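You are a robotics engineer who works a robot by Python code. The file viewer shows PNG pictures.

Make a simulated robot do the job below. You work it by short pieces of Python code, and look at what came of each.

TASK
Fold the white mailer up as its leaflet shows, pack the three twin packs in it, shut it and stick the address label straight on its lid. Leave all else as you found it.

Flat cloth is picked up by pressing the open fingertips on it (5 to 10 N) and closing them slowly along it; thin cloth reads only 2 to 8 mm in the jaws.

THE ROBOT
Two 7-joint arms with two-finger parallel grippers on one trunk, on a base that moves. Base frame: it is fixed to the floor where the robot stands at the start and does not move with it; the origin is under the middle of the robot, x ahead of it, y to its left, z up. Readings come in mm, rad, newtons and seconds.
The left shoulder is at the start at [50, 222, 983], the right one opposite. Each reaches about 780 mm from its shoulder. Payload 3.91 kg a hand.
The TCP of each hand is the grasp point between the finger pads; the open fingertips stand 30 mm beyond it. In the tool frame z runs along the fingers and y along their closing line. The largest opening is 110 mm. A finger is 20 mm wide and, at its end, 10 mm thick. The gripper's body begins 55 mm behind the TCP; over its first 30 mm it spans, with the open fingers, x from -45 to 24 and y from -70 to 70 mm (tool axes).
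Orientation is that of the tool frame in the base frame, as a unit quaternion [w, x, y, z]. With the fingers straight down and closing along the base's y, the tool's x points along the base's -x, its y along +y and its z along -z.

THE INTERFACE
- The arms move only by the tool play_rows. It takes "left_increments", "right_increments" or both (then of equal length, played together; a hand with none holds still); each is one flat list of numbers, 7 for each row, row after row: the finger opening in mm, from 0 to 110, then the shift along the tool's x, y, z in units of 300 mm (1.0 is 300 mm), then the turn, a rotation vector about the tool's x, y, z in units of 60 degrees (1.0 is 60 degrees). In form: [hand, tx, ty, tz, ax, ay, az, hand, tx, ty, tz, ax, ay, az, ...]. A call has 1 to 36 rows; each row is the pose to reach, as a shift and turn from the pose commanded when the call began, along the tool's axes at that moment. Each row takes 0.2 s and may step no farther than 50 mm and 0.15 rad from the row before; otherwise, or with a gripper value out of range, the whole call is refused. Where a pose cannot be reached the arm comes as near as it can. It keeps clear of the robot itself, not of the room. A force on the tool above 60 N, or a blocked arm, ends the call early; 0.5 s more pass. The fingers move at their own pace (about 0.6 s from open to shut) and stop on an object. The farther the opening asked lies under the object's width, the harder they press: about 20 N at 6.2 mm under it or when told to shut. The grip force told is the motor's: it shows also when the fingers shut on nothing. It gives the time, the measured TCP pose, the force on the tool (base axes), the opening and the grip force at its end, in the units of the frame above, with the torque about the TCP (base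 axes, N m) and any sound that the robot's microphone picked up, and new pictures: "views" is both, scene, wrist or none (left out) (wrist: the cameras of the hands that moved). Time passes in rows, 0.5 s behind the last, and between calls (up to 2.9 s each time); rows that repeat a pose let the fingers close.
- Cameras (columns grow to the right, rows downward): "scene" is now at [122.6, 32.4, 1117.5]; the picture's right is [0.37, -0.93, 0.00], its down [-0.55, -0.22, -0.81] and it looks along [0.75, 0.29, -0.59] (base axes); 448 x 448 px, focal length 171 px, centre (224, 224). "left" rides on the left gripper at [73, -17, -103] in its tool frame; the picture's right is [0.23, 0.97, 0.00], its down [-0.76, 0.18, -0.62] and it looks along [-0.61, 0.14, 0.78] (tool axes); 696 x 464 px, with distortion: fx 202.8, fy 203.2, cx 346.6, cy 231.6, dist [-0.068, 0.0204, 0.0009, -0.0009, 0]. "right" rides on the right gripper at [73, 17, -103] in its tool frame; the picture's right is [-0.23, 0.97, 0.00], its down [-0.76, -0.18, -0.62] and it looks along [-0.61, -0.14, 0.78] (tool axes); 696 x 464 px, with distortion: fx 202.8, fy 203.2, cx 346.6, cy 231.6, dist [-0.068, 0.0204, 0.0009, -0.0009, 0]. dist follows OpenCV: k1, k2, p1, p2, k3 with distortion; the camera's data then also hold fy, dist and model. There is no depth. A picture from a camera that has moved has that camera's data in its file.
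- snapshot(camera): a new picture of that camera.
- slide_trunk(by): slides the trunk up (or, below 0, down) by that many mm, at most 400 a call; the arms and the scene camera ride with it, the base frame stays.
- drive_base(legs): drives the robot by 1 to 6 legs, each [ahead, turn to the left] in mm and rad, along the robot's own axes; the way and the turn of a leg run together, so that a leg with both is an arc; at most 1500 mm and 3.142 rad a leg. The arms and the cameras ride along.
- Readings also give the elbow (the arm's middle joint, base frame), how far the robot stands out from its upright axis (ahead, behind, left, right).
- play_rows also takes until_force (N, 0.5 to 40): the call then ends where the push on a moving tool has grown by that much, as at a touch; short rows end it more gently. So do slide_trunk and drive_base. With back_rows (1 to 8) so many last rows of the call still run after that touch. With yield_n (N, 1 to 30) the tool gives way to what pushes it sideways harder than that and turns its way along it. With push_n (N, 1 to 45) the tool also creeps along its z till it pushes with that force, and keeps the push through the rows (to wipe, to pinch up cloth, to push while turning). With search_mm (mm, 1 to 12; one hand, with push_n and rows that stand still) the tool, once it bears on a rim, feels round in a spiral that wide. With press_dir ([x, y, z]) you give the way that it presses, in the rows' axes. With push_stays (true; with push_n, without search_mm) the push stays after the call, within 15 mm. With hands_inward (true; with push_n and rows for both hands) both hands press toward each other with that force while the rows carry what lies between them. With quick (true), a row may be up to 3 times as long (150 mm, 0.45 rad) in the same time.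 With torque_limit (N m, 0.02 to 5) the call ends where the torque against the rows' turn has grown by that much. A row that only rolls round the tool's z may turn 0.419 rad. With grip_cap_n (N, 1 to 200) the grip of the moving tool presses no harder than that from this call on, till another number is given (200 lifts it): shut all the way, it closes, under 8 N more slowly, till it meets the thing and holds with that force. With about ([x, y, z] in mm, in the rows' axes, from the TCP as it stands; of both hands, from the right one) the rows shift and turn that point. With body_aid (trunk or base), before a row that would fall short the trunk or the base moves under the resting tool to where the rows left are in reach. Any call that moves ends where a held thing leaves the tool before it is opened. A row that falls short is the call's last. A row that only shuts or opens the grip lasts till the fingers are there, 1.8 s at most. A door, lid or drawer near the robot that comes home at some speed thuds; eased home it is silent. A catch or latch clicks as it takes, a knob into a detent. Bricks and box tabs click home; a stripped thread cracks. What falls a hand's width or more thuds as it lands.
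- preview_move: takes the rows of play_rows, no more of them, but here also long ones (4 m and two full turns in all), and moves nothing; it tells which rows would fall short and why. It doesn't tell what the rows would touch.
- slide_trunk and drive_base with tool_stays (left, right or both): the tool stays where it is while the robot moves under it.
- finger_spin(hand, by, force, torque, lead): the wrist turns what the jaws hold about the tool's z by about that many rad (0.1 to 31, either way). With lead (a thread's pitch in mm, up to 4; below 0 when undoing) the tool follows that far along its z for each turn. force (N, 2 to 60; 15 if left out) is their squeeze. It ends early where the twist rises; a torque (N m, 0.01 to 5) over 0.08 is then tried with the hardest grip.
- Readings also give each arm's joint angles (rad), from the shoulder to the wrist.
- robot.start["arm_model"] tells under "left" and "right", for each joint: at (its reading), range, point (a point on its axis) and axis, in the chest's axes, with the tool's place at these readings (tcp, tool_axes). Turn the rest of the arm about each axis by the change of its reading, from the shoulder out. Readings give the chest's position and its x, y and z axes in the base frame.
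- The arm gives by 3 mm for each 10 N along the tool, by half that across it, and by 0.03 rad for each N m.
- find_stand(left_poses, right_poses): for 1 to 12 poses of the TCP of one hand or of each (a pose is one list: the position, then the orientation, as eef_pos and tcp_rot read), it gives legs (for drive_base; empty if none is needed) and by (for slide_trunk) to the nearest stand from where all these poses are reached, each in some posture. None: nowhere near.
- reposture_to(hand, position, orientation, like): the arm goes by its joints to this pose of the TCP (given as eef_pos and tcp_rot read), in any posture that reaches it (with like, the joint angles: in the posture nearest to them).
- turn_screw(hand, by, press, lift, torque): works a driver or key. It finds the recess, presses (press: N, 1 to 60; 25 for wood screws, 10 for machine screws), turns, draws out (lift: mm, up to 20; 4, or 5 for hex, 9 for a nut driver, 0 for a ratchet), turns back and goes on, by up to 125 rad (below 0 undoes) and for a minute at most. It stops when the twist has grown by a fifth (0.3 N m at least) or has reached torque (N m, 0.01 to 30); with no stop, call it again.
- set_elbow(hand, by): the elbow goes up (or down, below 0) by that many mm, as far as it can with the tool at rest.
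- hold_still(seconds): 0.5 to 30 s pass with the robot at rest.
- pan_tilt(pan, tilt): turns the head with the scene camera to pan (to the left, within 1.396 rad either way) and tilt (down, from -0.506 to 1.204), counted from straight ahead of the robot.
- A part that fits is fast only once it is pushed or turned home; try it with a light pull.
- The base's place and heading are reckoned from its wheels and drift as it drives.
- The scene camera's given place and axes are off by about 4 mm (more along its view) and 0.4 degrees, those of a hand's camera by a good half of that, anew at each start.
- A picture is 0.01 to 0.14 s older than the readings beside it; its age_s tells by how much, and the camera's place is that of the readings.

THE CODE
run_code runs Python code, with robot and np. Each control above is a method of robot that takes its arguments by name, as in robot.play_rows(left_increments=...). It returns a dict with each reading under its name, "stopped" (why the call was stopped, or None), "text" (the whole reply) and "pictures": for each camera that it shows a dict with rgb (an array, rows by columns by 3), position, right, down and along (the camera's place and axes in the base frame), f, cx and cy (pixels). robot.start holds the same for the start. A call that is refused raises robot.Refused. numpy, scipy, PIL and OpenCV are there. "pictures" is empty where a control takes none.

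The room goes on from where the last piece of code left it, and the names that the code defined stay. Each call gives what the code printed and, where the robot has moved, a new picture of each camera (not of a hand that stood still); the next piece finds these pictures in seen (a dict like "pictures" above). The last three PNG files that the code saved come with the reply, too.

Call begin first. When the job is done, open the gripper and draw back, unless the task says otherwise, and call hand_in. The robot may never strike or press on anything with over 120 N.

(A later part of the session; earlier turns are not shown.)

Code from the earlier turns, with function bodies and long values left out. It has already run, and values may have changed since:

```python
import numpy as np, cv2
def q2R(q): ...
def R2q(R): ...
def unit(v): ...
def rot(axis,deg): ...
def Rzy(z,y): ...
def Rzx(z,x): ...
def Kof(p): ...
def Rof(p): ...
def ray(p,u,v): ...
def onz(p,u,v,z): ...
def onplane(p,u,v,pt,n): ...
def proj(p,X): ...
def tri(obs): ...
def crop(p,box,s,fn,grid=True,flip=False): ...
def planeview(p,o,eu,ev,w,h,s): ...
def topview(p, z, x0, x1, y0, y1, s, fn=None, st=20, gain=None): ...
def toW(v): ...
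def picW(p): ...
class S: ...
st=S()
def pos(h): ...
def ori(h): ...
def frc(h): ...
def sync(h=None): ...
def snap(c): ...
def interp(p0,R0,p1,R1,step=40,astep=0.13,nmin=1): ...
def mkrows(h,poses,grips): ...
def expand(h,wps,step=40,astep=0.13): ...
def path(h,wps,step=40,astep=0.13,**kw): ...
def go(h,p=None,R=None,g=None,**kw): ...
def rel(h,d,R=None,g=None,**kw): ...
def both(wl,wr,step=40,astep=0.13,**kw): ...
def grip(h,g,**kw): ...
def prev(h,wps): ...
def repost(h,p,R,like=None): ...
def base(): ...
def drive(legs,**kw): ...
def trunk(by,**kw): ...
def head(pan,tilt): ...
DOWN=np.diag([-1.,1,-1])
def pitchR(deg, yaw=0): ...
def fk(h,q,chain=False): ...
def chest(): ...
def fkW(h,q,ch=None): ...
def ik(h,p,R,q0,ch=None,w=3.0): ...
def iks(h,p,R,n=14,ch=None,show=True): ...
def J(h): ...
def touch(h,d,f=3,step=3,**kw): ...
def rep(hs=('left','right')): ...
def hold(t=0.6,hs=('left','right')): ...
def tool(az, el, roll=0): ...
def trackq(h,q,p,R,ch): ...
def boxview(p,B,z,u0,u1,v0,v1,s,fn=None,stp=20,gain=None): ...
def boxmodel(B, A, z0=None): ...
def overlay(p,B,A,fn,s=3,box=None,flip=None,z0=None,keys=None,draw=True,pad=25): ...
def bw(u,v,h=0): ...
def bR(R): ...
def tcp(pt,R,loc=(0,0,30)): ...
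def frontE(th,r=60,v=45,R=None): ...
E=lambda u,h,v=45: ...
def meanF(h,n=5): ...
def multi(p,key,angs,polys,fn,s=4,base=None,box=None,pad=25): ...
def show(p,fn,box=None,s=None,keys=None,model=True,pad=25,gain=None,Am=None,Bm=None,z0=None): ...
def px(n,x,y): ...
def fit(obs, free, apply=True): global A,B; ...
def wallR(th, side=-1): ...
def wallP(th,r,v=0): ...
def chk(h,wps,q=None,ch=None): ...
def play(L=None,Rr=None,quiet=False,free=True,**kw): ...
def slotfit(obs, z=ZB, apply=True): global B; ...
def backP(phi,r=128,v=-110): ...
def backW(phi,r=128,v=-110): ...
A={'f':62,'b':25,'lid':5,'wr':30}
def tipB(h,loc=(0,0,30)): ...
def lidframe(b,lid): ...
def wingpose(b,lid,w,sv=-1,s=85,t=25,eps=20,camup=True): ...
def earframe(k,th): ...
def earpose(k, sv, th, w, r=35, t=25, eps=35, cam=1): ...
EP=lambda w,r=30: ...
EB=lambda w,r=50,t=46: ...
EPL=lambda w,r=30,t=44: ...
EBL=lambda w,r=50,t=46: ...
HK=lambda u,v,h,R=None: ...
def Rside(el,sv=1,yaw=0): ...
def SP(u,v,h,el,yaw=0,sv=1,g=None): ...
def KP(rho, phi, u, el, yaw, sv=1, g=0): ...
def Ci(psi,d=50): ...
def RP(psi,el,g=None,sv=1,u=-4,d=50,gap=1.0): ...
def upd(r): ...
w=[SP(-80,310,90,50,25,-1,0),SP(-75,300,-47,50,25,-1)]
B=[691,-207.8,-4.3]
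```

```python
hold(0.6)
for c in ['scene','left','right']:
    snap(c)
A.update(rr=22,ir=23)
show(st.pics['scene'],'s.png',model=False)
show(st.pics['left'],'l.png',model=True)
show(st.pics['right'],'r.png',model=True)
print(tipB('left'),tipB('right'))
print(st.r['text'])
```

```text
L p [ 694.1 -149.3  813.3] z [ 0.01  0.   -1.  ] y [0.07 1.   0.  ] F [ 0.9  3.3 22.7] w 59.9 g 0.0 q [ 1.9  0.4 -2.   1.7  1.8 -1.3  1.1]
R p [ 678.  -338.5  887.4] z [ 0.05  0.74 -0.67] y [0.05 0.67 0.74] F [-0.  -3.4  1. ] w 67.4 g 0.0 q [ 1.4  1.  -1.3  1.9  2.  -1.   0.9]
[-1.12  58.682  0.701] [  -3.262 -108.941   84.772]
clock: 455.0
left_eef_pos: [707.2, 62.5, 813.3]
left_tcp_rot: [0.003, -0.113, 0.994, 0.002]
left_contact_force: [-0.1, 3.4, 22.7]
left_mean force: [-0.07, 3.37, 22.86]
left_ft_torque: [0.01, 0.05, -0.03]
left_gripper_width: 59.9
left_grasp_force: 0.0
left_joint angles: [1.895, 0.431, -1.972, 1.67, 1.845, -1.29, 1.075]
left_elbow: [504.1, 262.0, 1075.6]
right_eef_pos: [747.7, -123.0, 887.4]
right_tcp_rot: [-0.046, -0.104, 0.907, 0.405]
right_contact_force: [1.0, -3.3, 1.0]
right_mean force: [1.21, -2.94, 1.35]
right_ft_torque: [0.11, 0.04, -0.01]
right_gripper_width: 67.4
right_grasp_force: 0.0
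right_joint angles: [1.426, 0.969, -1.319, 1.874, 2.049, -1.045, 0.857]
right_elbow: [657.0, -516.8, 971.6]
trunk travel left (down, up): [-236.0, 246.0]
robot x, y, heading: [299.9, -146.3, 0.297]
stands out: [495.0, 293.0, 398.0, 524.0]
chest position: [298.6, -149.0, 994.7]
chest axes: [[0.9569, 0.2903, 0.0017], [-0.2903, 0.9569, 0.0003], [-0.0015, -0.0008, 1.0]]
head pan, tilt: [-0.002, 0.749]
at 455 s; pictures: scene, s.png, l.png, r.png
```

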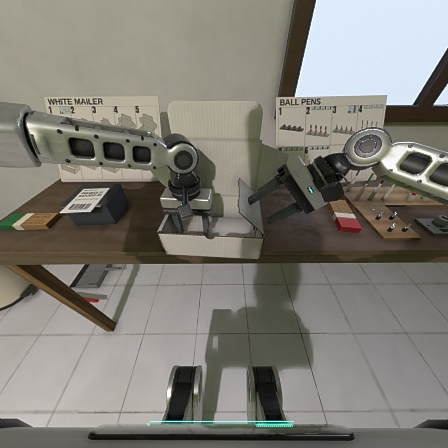

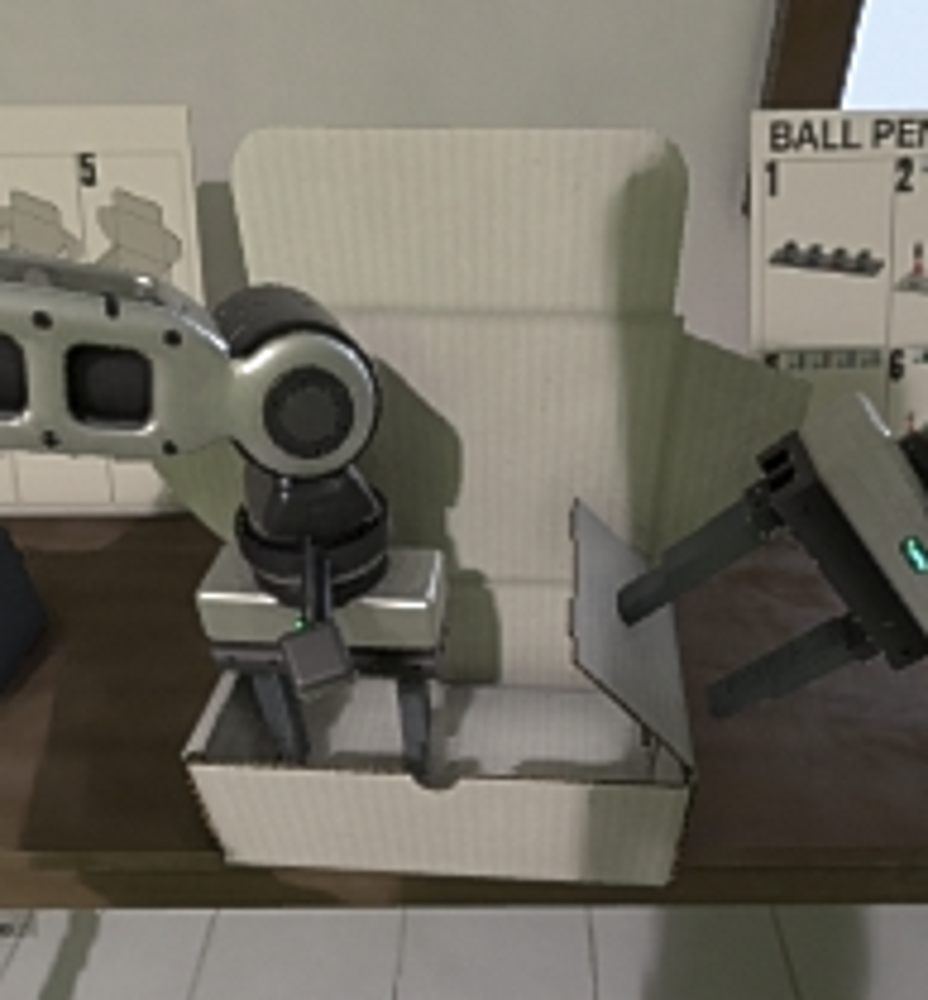

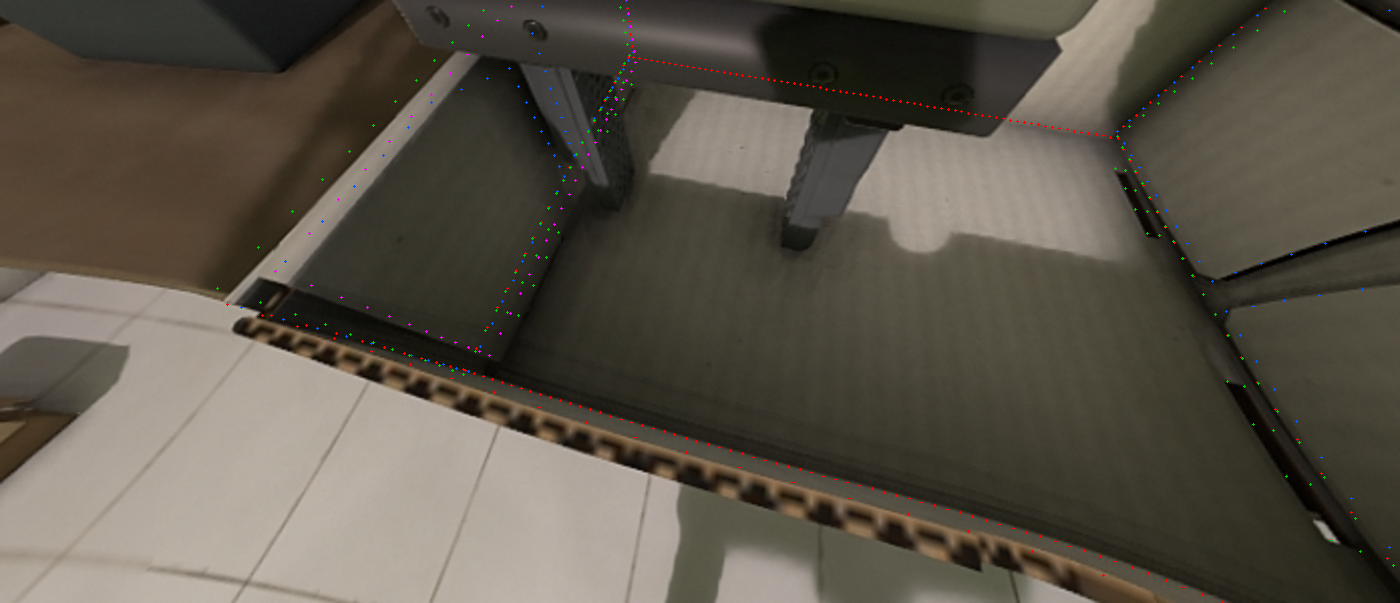

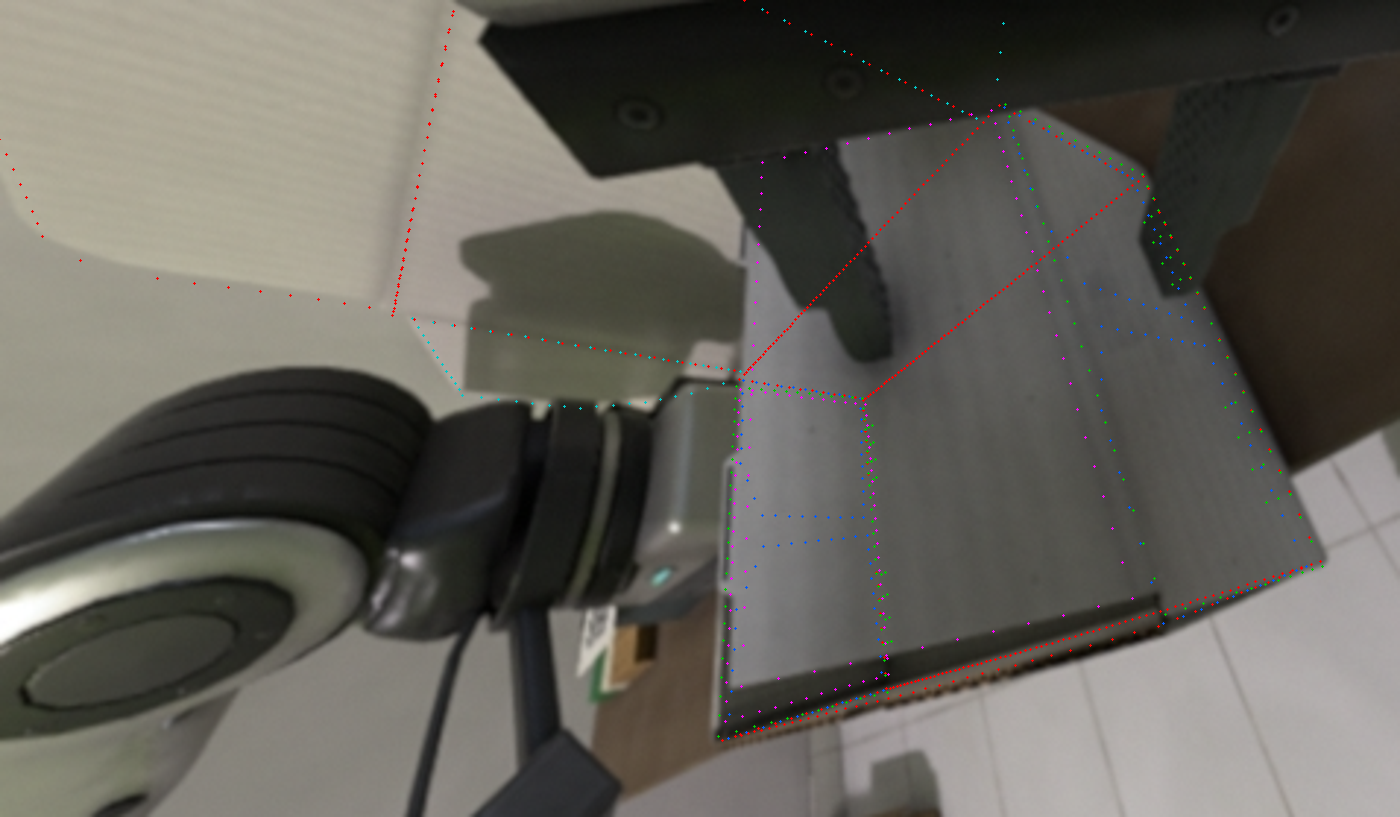

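```python
seq=[(48,45,68),(56,47,68),(64,49,68),(72,52,68),(80,56,68),(88,59,None),(96,63,None),(104,67,None)]
for i in range(0,8,2):
    ok=path('right',[RP(a,b,c,-1) for a,b,c in seq[i:i+2]],step=6,astep=0.05,free=False)
    print(seq[i+1],ok,frc('left').round(1),tipB('right').round(1))
    if not ok: break
snap('left');snap('right');snap('scene')
A.update(rr=52,ir=52)
show(st.pics['scene'],'s.png',model=False)
show(st.pics['left'],'l.png',model=True)
show(st.pics['right'],'r.png',model=True)
```

```text
R p [ 678.4 -323.2  891.1] z [ 0.05  0.68 -0.73] y [0.05 0.73 0.68] F [ 1.2 -1.   2.6] w 67.8 g 0.3 q [ 1.5  0.9 -1.4  1.9  2.  -1.1  1. ]
(56, 47, 68) True [ 1.2  3.1 23. ] [ -3.9 -95.5  86.6]
R p [ 679.1 -316.1  881.3] z [ 0.05  0.62 -0.79] y [0.06 0.78 0.62] F [-0.8 -2.5  1.9] w 67.8 g 0.2 q [ 1.6  0.8 -1.4  1.9  1.9 -1.1  1. ]
(72, 52, 68) True [ 0.   2.8 22.4] [ -3.7 -90.4  75.1]
R p [ 679.8 -311.6  874.7] z [ 0.04  0.52 -0.85] y [0.06 0.85 0.52] F [-0.3 -2.8  3.4] w 66.1 g 0.9 q [ 1.6  0.8 -1.5  1.8  1.9 -1.2  1.1]
(88, 59, None) True [ 1.5  3.6 22.8] [ -3.4 -88.8  66.5]
R p [ 679.6 -308.   867.3] z [ 0.03  0.39 -0.92] y [0.07 0.92 0.39] F [-0.2 -0.7  1.8] w 61.9 g 0.7 q [ 1.7  0.7 -1.5  1.8  1.8 -1.3  1.2]
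(104, 67, None) True [ 0.2  4.3 23.4] [ -3.9 -89.1  57.1]
at 460 s; pictures: scene, right, s.png, l.png, r.png
```

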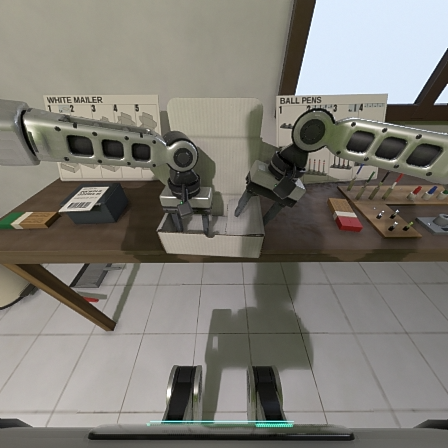

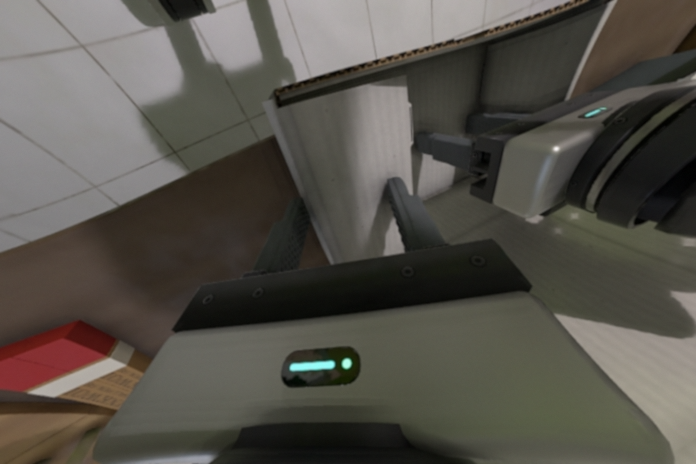

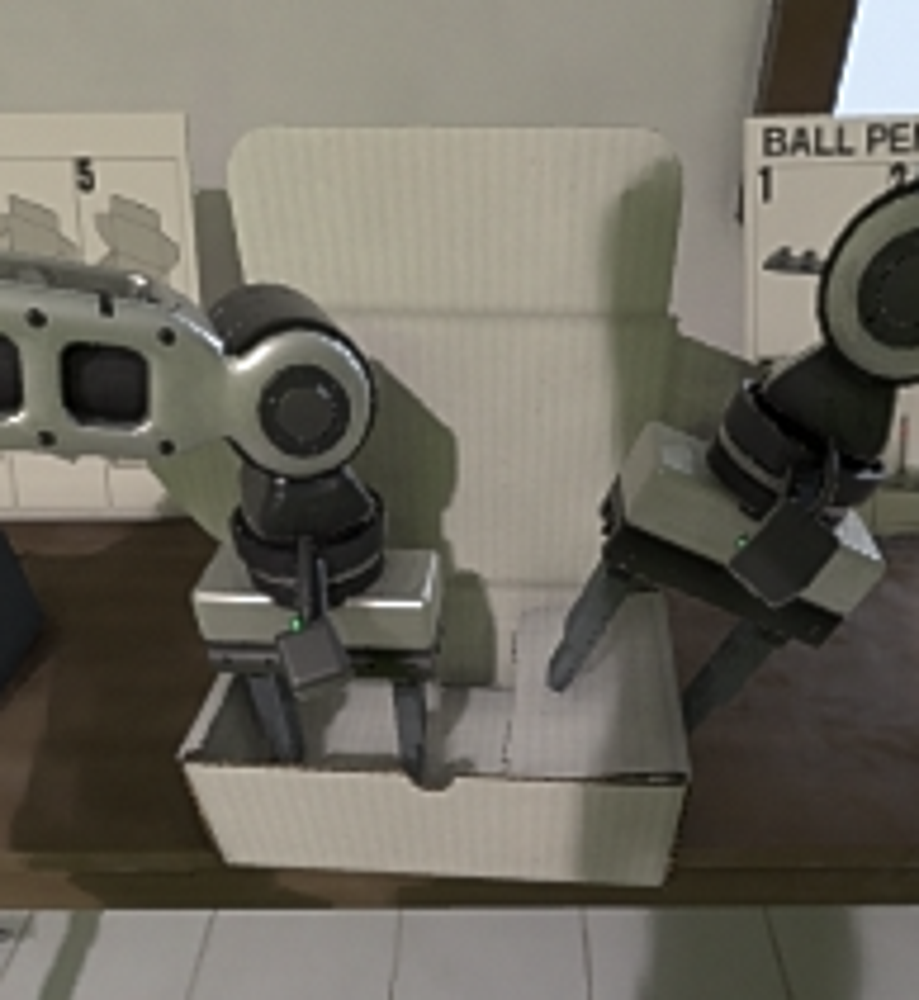

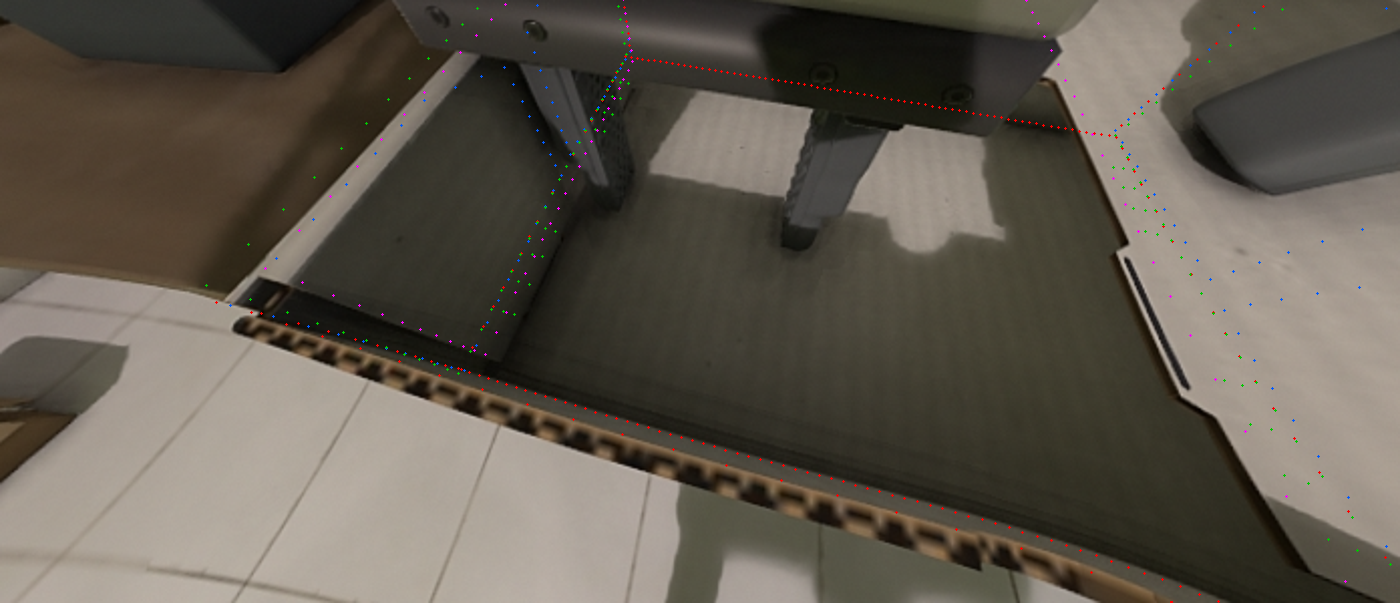

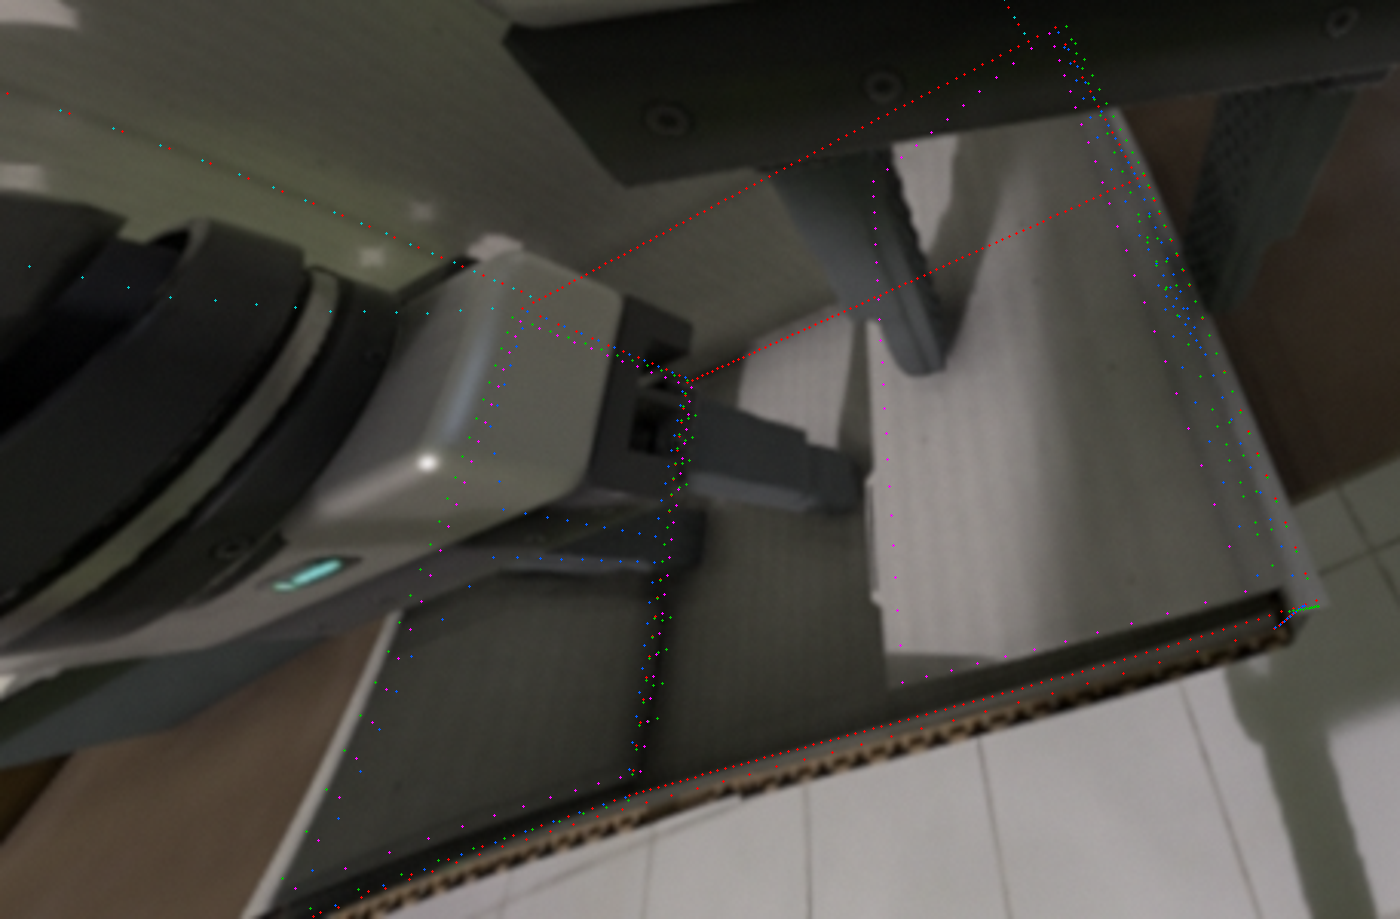

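```python
seq=[(112,71),(120,75),(128,78),(135,81),(142,83),(148,85)]
for i in range(0,6,2):
    ok=path('right',[RP(a,b,None,-1,gap=0.5) for a,b in seq[i:i+2]],step=6,astep=0.05,free=False)
    print(seq[i+1],ok,frc('left').round(1),tipB('right').round(1))
    if not ok: break
snap('left');snap('right');snap('scene')
A.update(rr=74,ir=74)
show(st.pics['scene'],'s.png',model=False)
show(st.pics['left'],'l.png',model=True)
show(st.pics['right'],'r.png',model=True)
```

```text
R p [ 680.1 -308.1  860.4] z [ 0.02  0.25 -0.97] y [0.08 0.96 0.25] F [-0.2 -3.8  1.1] w 51.6 g 3.0 q [ 1.7  0.6 -1.6  1.8  1.8 -1.4  1.2]
(120, 75) True [ 0.   3.4 23.4] [ -3.3 -93.2  48.8]
R p [ 682.2 -307.1  856.4] z [ 0.01  0.19 -0.98] y [0.08 0.98 0.19] F [0.3 1.2 1.5] w 48.2 g 0.5 q [ 1.7  0.6 -1.6  1.7  1.8 -1.4  1.2]
   >> stopped in row 4 (right hand): the held thing left the tool; the commanded pose is now the measured one
(135, 81) False [ 0.1 -0.9  2.9] [ -1.6 -94.1  44.3]
at 463 s; pictures: scene, right, s.png, l.png, r.png
```

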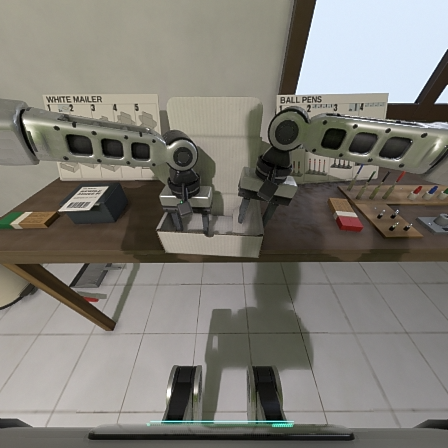

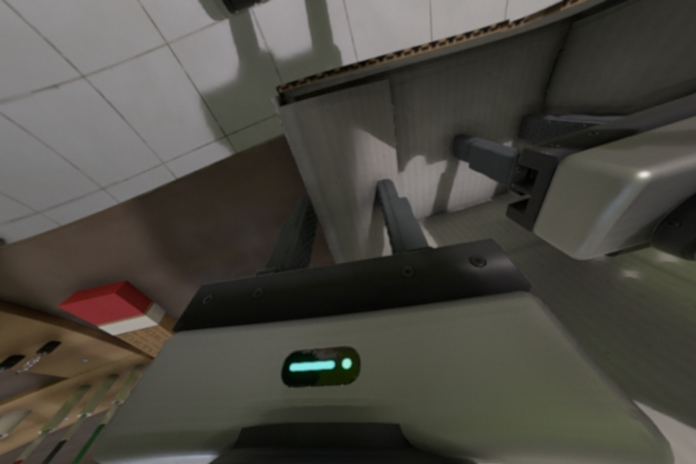

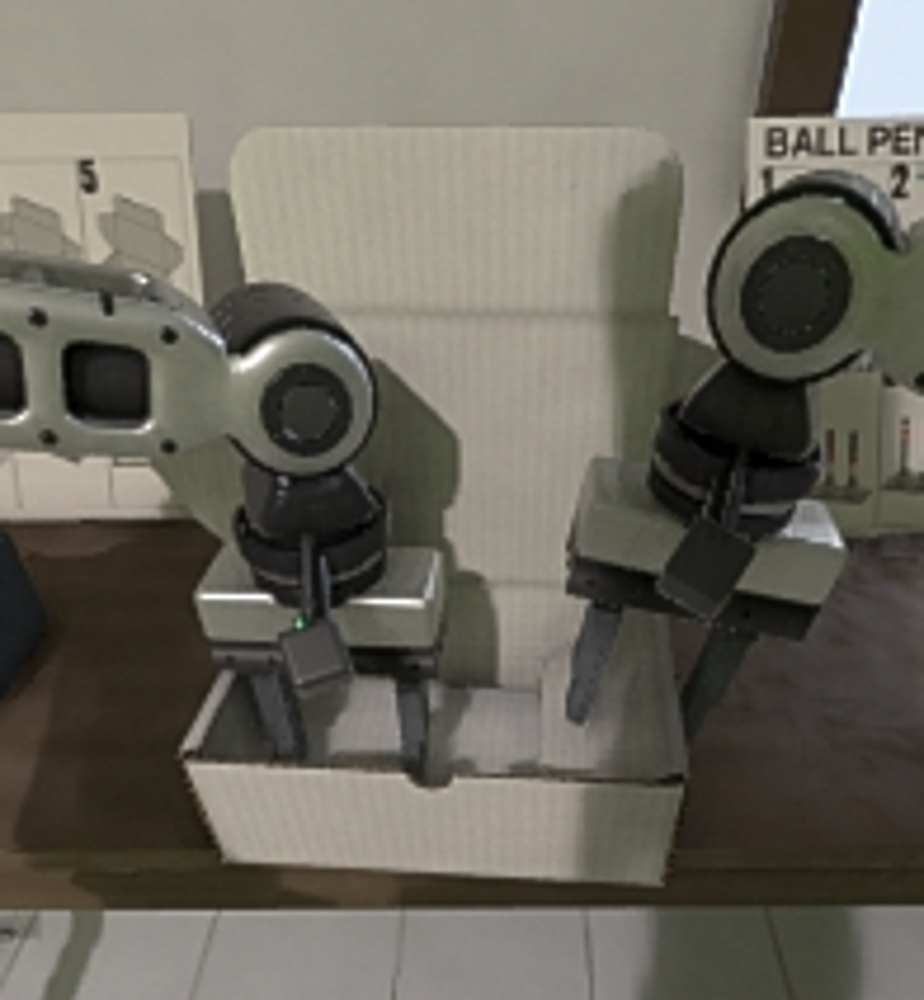

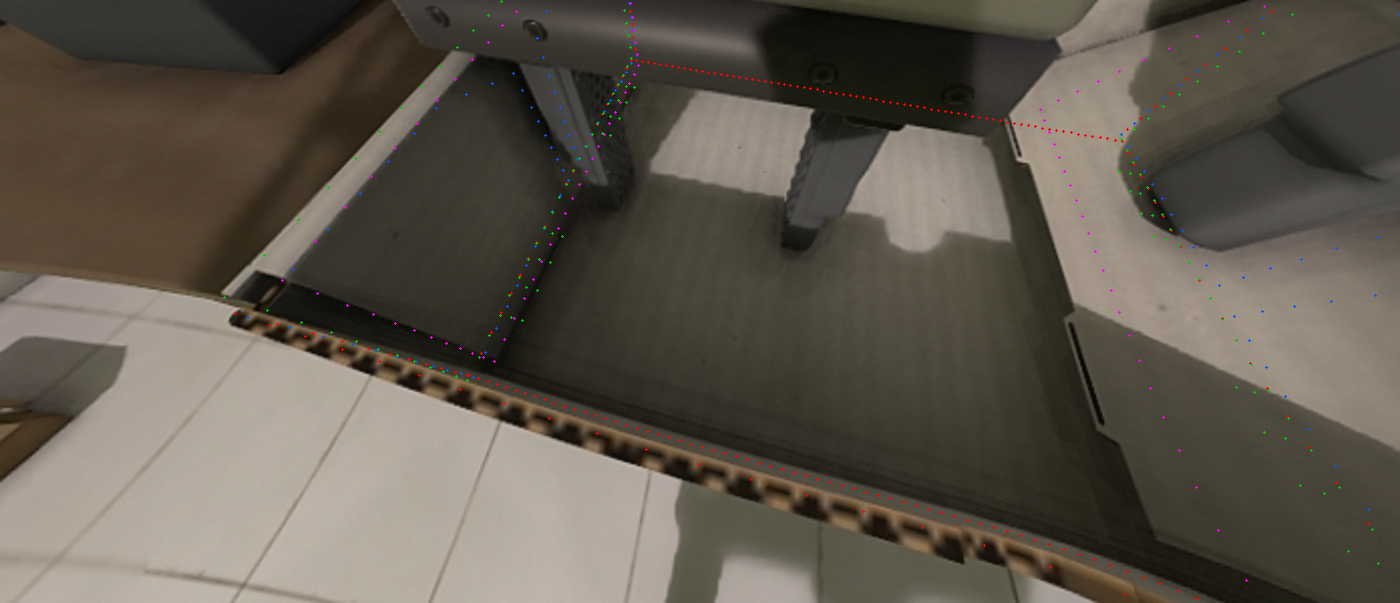

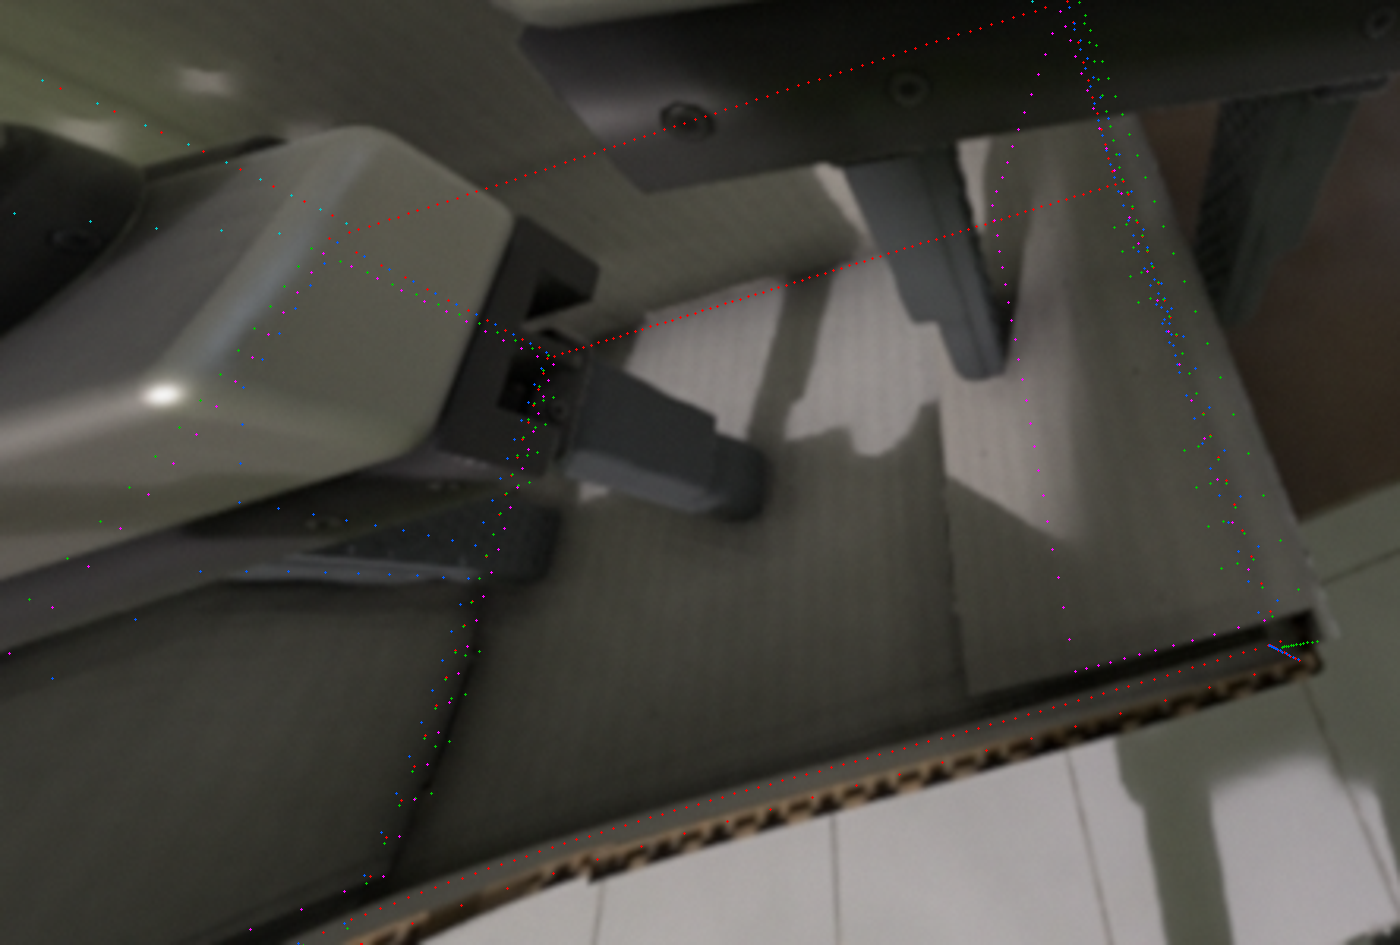

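```python
sync()
p=pos('left').copy()
path('left',[(p+[0,0,-7],bR(DOWN))],step=3,free=False)
print(frc('left'))
seq=[(135,81),(142,83),(148,85)]
ok=path('right',[RP(a,b,None,-1,gap=0.5) for a,b in seq],step=6,astep=0.05,free=False)
print(ok,frc('left').round(1),tipB('right').round(1),tipB('left').round(1))
snap('left');snap('right')
show(st.pics['left'],'l.png',model=True)
show(st.pics['right'],'r.png',model=True)
```

```text
L p [ 694.9 -149.   812. ] z [ 0. -0. -1.] y [ 0.07  1.   -0.  ] F [-1.4  1.2 16.3] w 60.0 g 0.1 q [ 1.9  0.4 -2.   1.7  1.9 -1.3  1.1]
[-1.417  1.171 16.3  ]
R p [ 677.8 -309.3  844.8] z [ 0.01  0.09 -1.  ] y [0.07 0.99 0.09] F [-1.2  0.8  2.4] w 35.2 g 1.1 q [ 1.7  0.5 -1.6  1.7  1.7 -1.5  1.3]
True [-0.3 -0.1 16.1] [ -5.4 -99.5  32.3] [-0.4 58.9 -0.6]
at 465 s; pictures: scene, right, l.png, r.png
```

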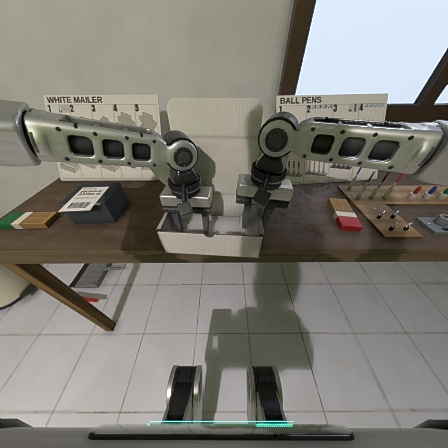

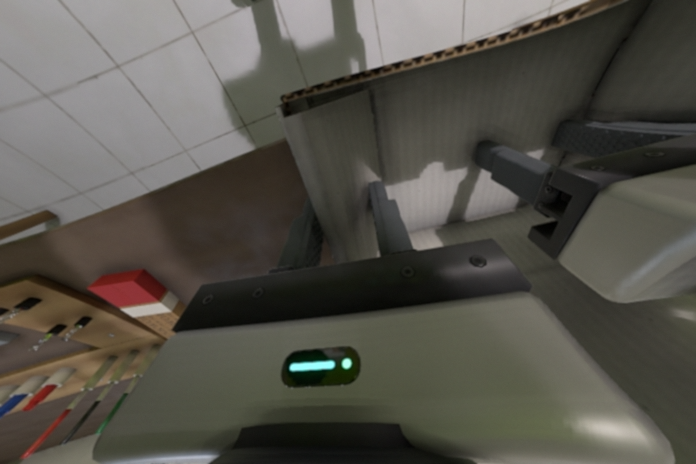

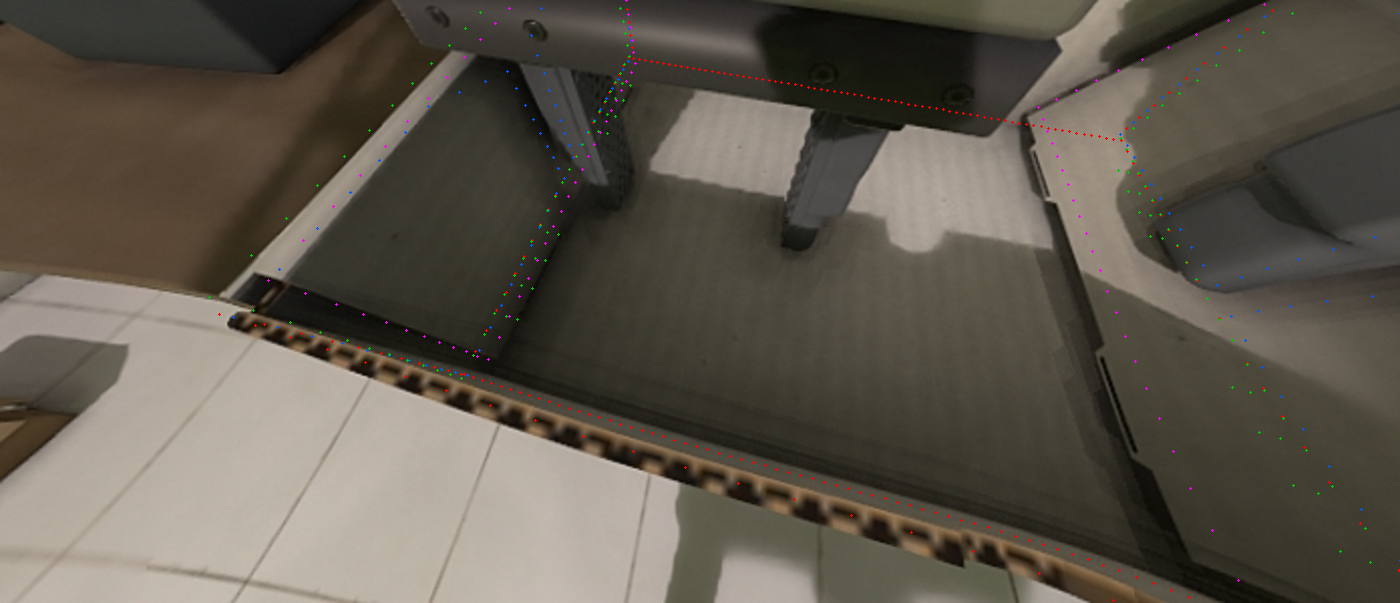

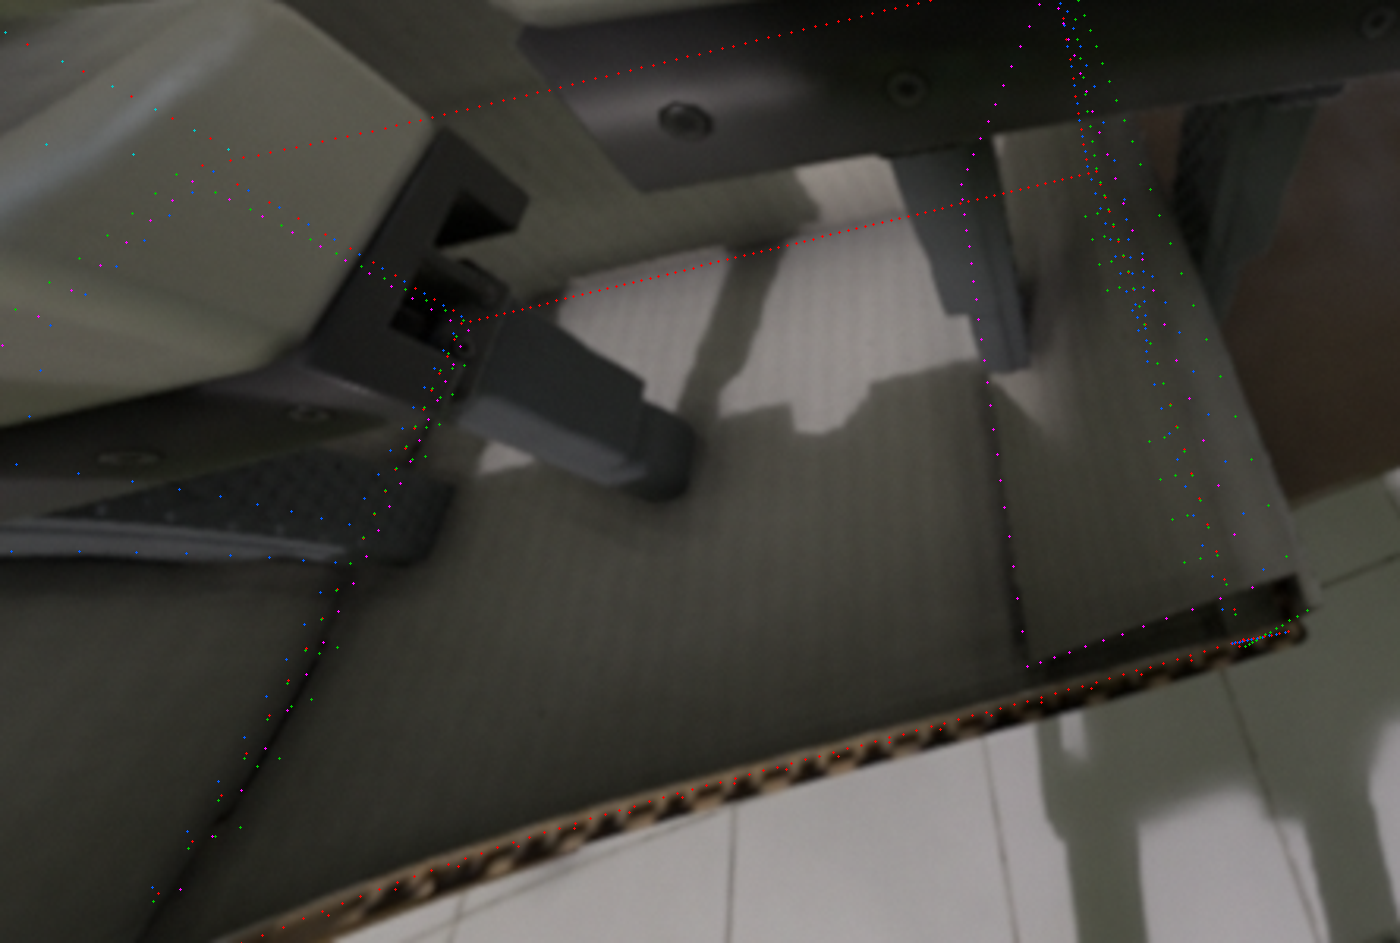

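```python
Rb=rot([0,0,1],B[2]); Xb,Yb=Rb[:,0],Rb[:,1]
p=st.cmd['left'][0].copy()
path('left',[(p+[0,0,-3],bR(DOWN))],step=3,free=False)
def VP(g,h,vo=-116.7,u=-4): return (bw(u,vo+g/2,h+30),bR(DOWN),float(g))
ok=path('right',[VP(34,26),VP(33,15),VP(33,6.5)],step=4,astep=0.04,free=False)
print(ok,frc('left').round(1),tipB('right').round(1))
if ok:
    ok=path('right',[VP(29,6.5),VP(25,6.5),VP(21,6.5),VP(17,6.5,vo=-115.5)],step=3,astep=0.04,free=False)
    print(ok,frc('left').round(1),tipB('right').round(1))
snap('left');snap('right')
A.update(rr=82,ir=83)
show(st.pics['left'],'l.png',model=True)
show(st.pics['right'],'r.png',model=True)
```

```text
L p [ 694.8 -149.   811.9] z [ 0.01 -0.   -1.  ] y [ 0.07  1.   -0.  ] F [ 0.7  0.7 19.9] w 60.0 g 0.0 q [ 1.9  0.4 -2.   1.7  1.8 -1.3  1.1]
R p [ 677.8 -306.8  818. ] z [ 0. -0. -1.] y [ 0.07  1.   -0.  ] F [-0.1  2.7  2.6] w 34.1 g 1.5 q [ 1.7  0.5 -1.7  1.7  1.7 -1.5  1.3]
True [ 0.1 -0.  18.8] [ -5.7 -99.7   5.4]
R p [ 677.8 -311.5  819.8] z [ 0.01  0.02 -1.  ] y [0.07 1.   0.02] F [-0.2  5.6  4.2] w 24.5 g 13.4 q [ 1.7  0.5 -1.7  1.7  1.7 -1.5  1.3]
True [ 1.2  0.1 19.3] [  -5.2 -103.8    7.2]
at 469 s; pictures: scene, right, l.png, r.png
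```

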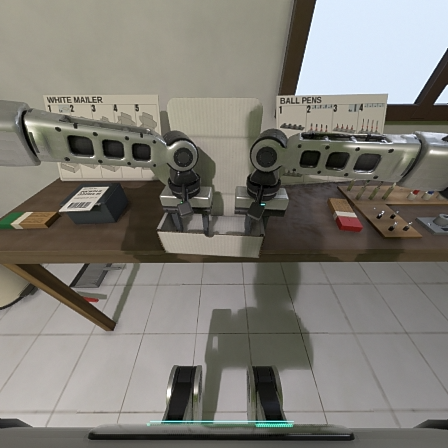

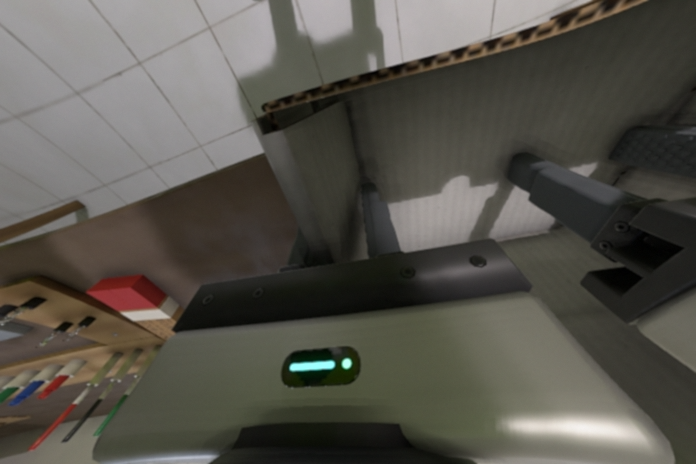

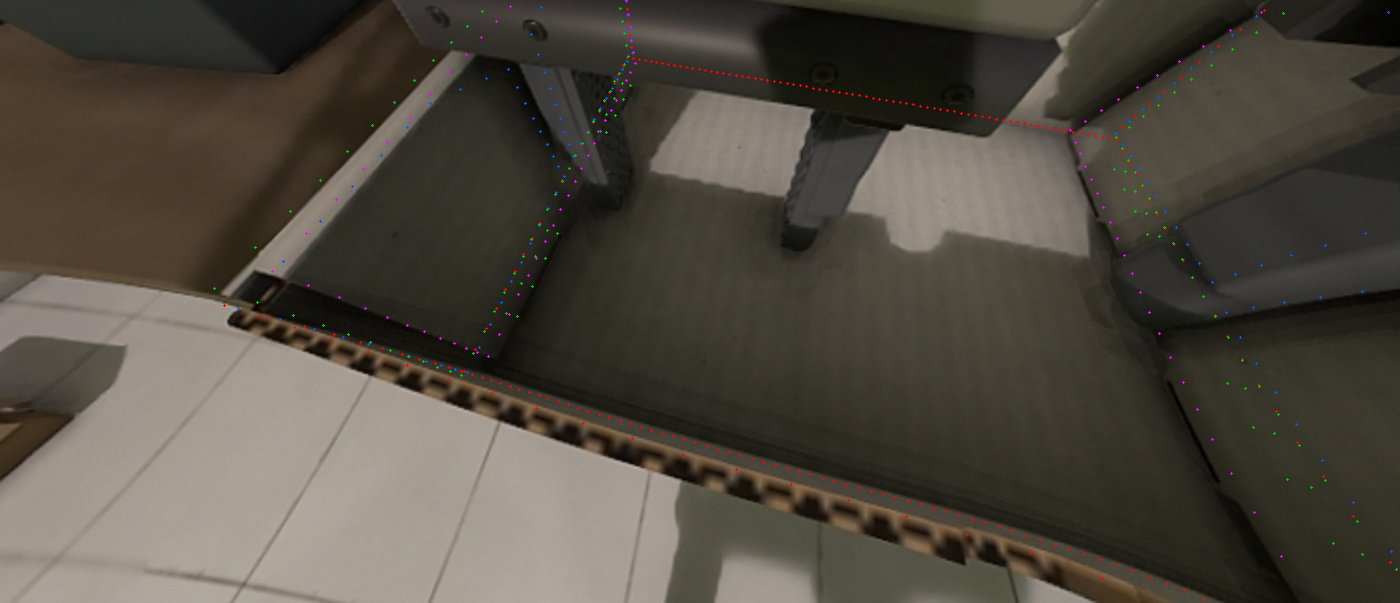

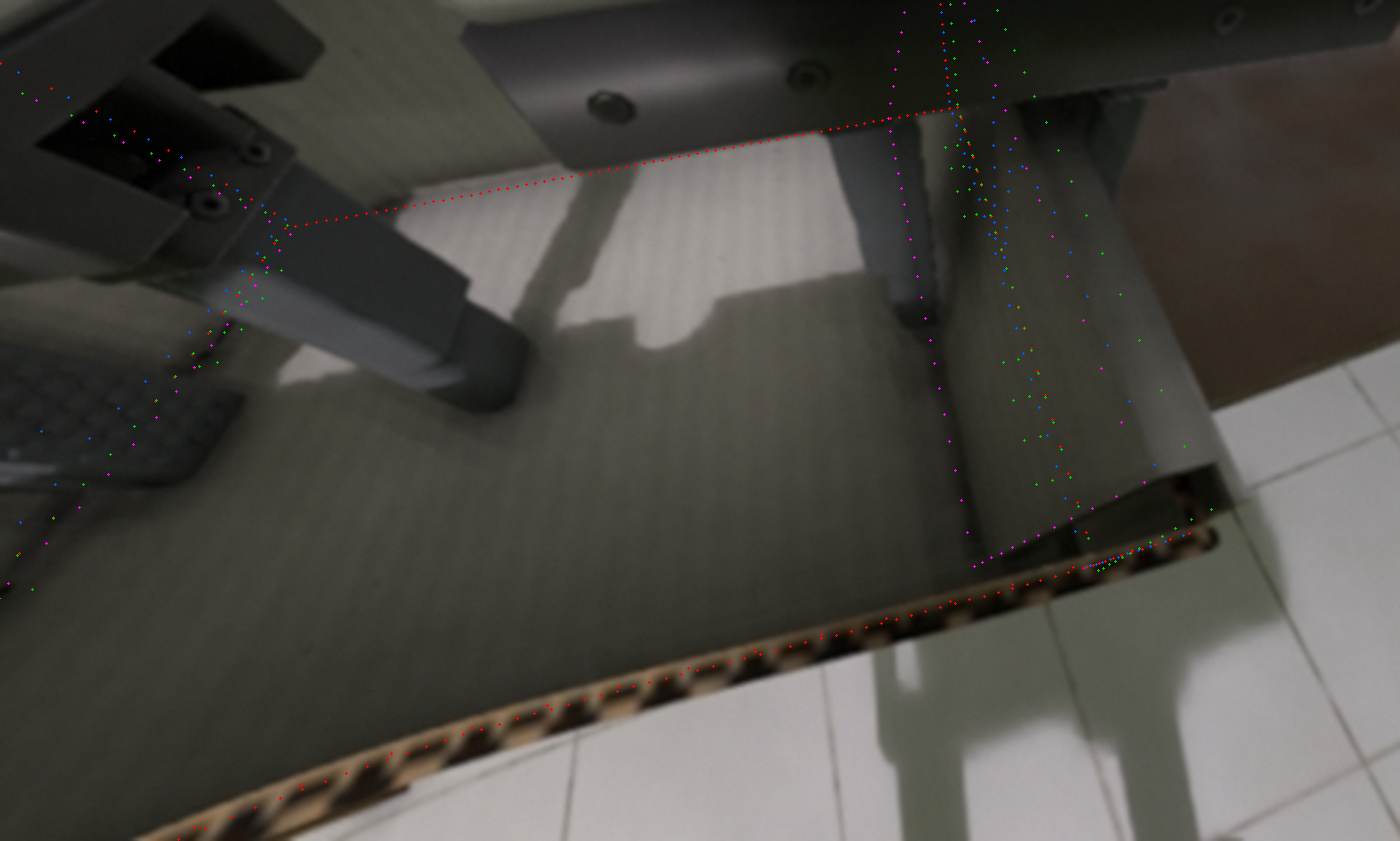

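```python
p=st.cmd['left'][0].copy()
path('left',[(p+[0,0,-2],bR(DOWN))],step=3,free=False)
ok=path('right',[(bw(-4,-105,36.5),bR(DOWN),0.)],step=3,free=False)
hold(0.6)
print(tipB('right'))
w=st.r['right_gripper_width']
piv=bw(-4,-116,6.5)
def rock(deg,dv=0,dh=0,vc=-105):
    Rr=rot(Xb,deg); p=piv+Rr@(bw(-4,vc,36.5)-piv)+Yb*dv+np.array([0,0,dh])
    return (p,Rr@bR(DOWN),0.)
if w>14:
    ok=path('right',[rock(1.5,-0.5,0.5),rock(3,-1,1)],step=2,astep=0.015,free=False)
    hold(0.6)
    print(ok,tipB('right'))
snap('left');snap('right')
show(st.pics['left'],'l.png',model=True)
show(st.pics['right'],'r.png',model=True)
```

```text
L p [ 694.7 -149.   811.9] z [ 0.01  0.   -1.  ] y [0.07 1.   0.  ] F [ 1.1 -0.4 23.3] w 60.0 g 0.1 q [ 1.9  0.4 -2.   1.7  1.8 -1.3  1.1]
R p [ 678.1 -313.8  819.9] z [ 0.    0.01 -1.  ] y [0.08 1.   0.01] F [-3.9 -1.7  7. ] w 19.5 g 18.1 q [ 1.7  0.5 -1.7  1.7  1.7 -1.5  1.3]
L p [ 694.7 -149.   811.9] z [ 0.01  0.   -1.  ] y [0.07 1.   0.  ] F [ 0.1  1.1 23.2] w 60.0 g 0.1 q [ 1.9  0.4 -2.   1.7  1.8 -1.3  1.1]
R p [ 678.1 -313.9  819.9] z [ 0.    0.01 -1.  ] y [0.08 1.   0.01] F [-4.2 -2.1  6.4] w 18.9 g 18.1 q [ 1.7  0.5 -1.7  1.7  1.7 -1.5  1.3]
[  -4.796 -106.494    7.302]
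R p [ 677.2 -319.3  818.3] z [ 0.    0.04 -1.  ] y [0.08 1.   0.04] F [-2.9 -3.5  0.5] w 11.4 g 19.2 q [ 1.7  0.5 -1.7  1.7  1.7 -1.5  1.3]
L p [ 694.8 -149.1  811.9] z [ 0.01 -0.   -1.  ] y [ 0.07  1.   -0.  ] F [ 1.4  0.8 23.6] w 60.0 g 0.1 q [ 1.9  0.4 -2.   1.7  1.8 -1.3  1.1]
R p [ 677.2 -319.3  818.3] z [ 0.    0.04 -1.  ] y [0.08 1.   0.04] F [-2.  -4.2  1.4] w 11.3 g 19.3 q [ 1.7  0.5 -1.7  1.7  1.7 -1.5  1.3]
True [  -5.461 -111.053    5.722]
at 474 s; pictures: scene, right, l.png, r.png
```

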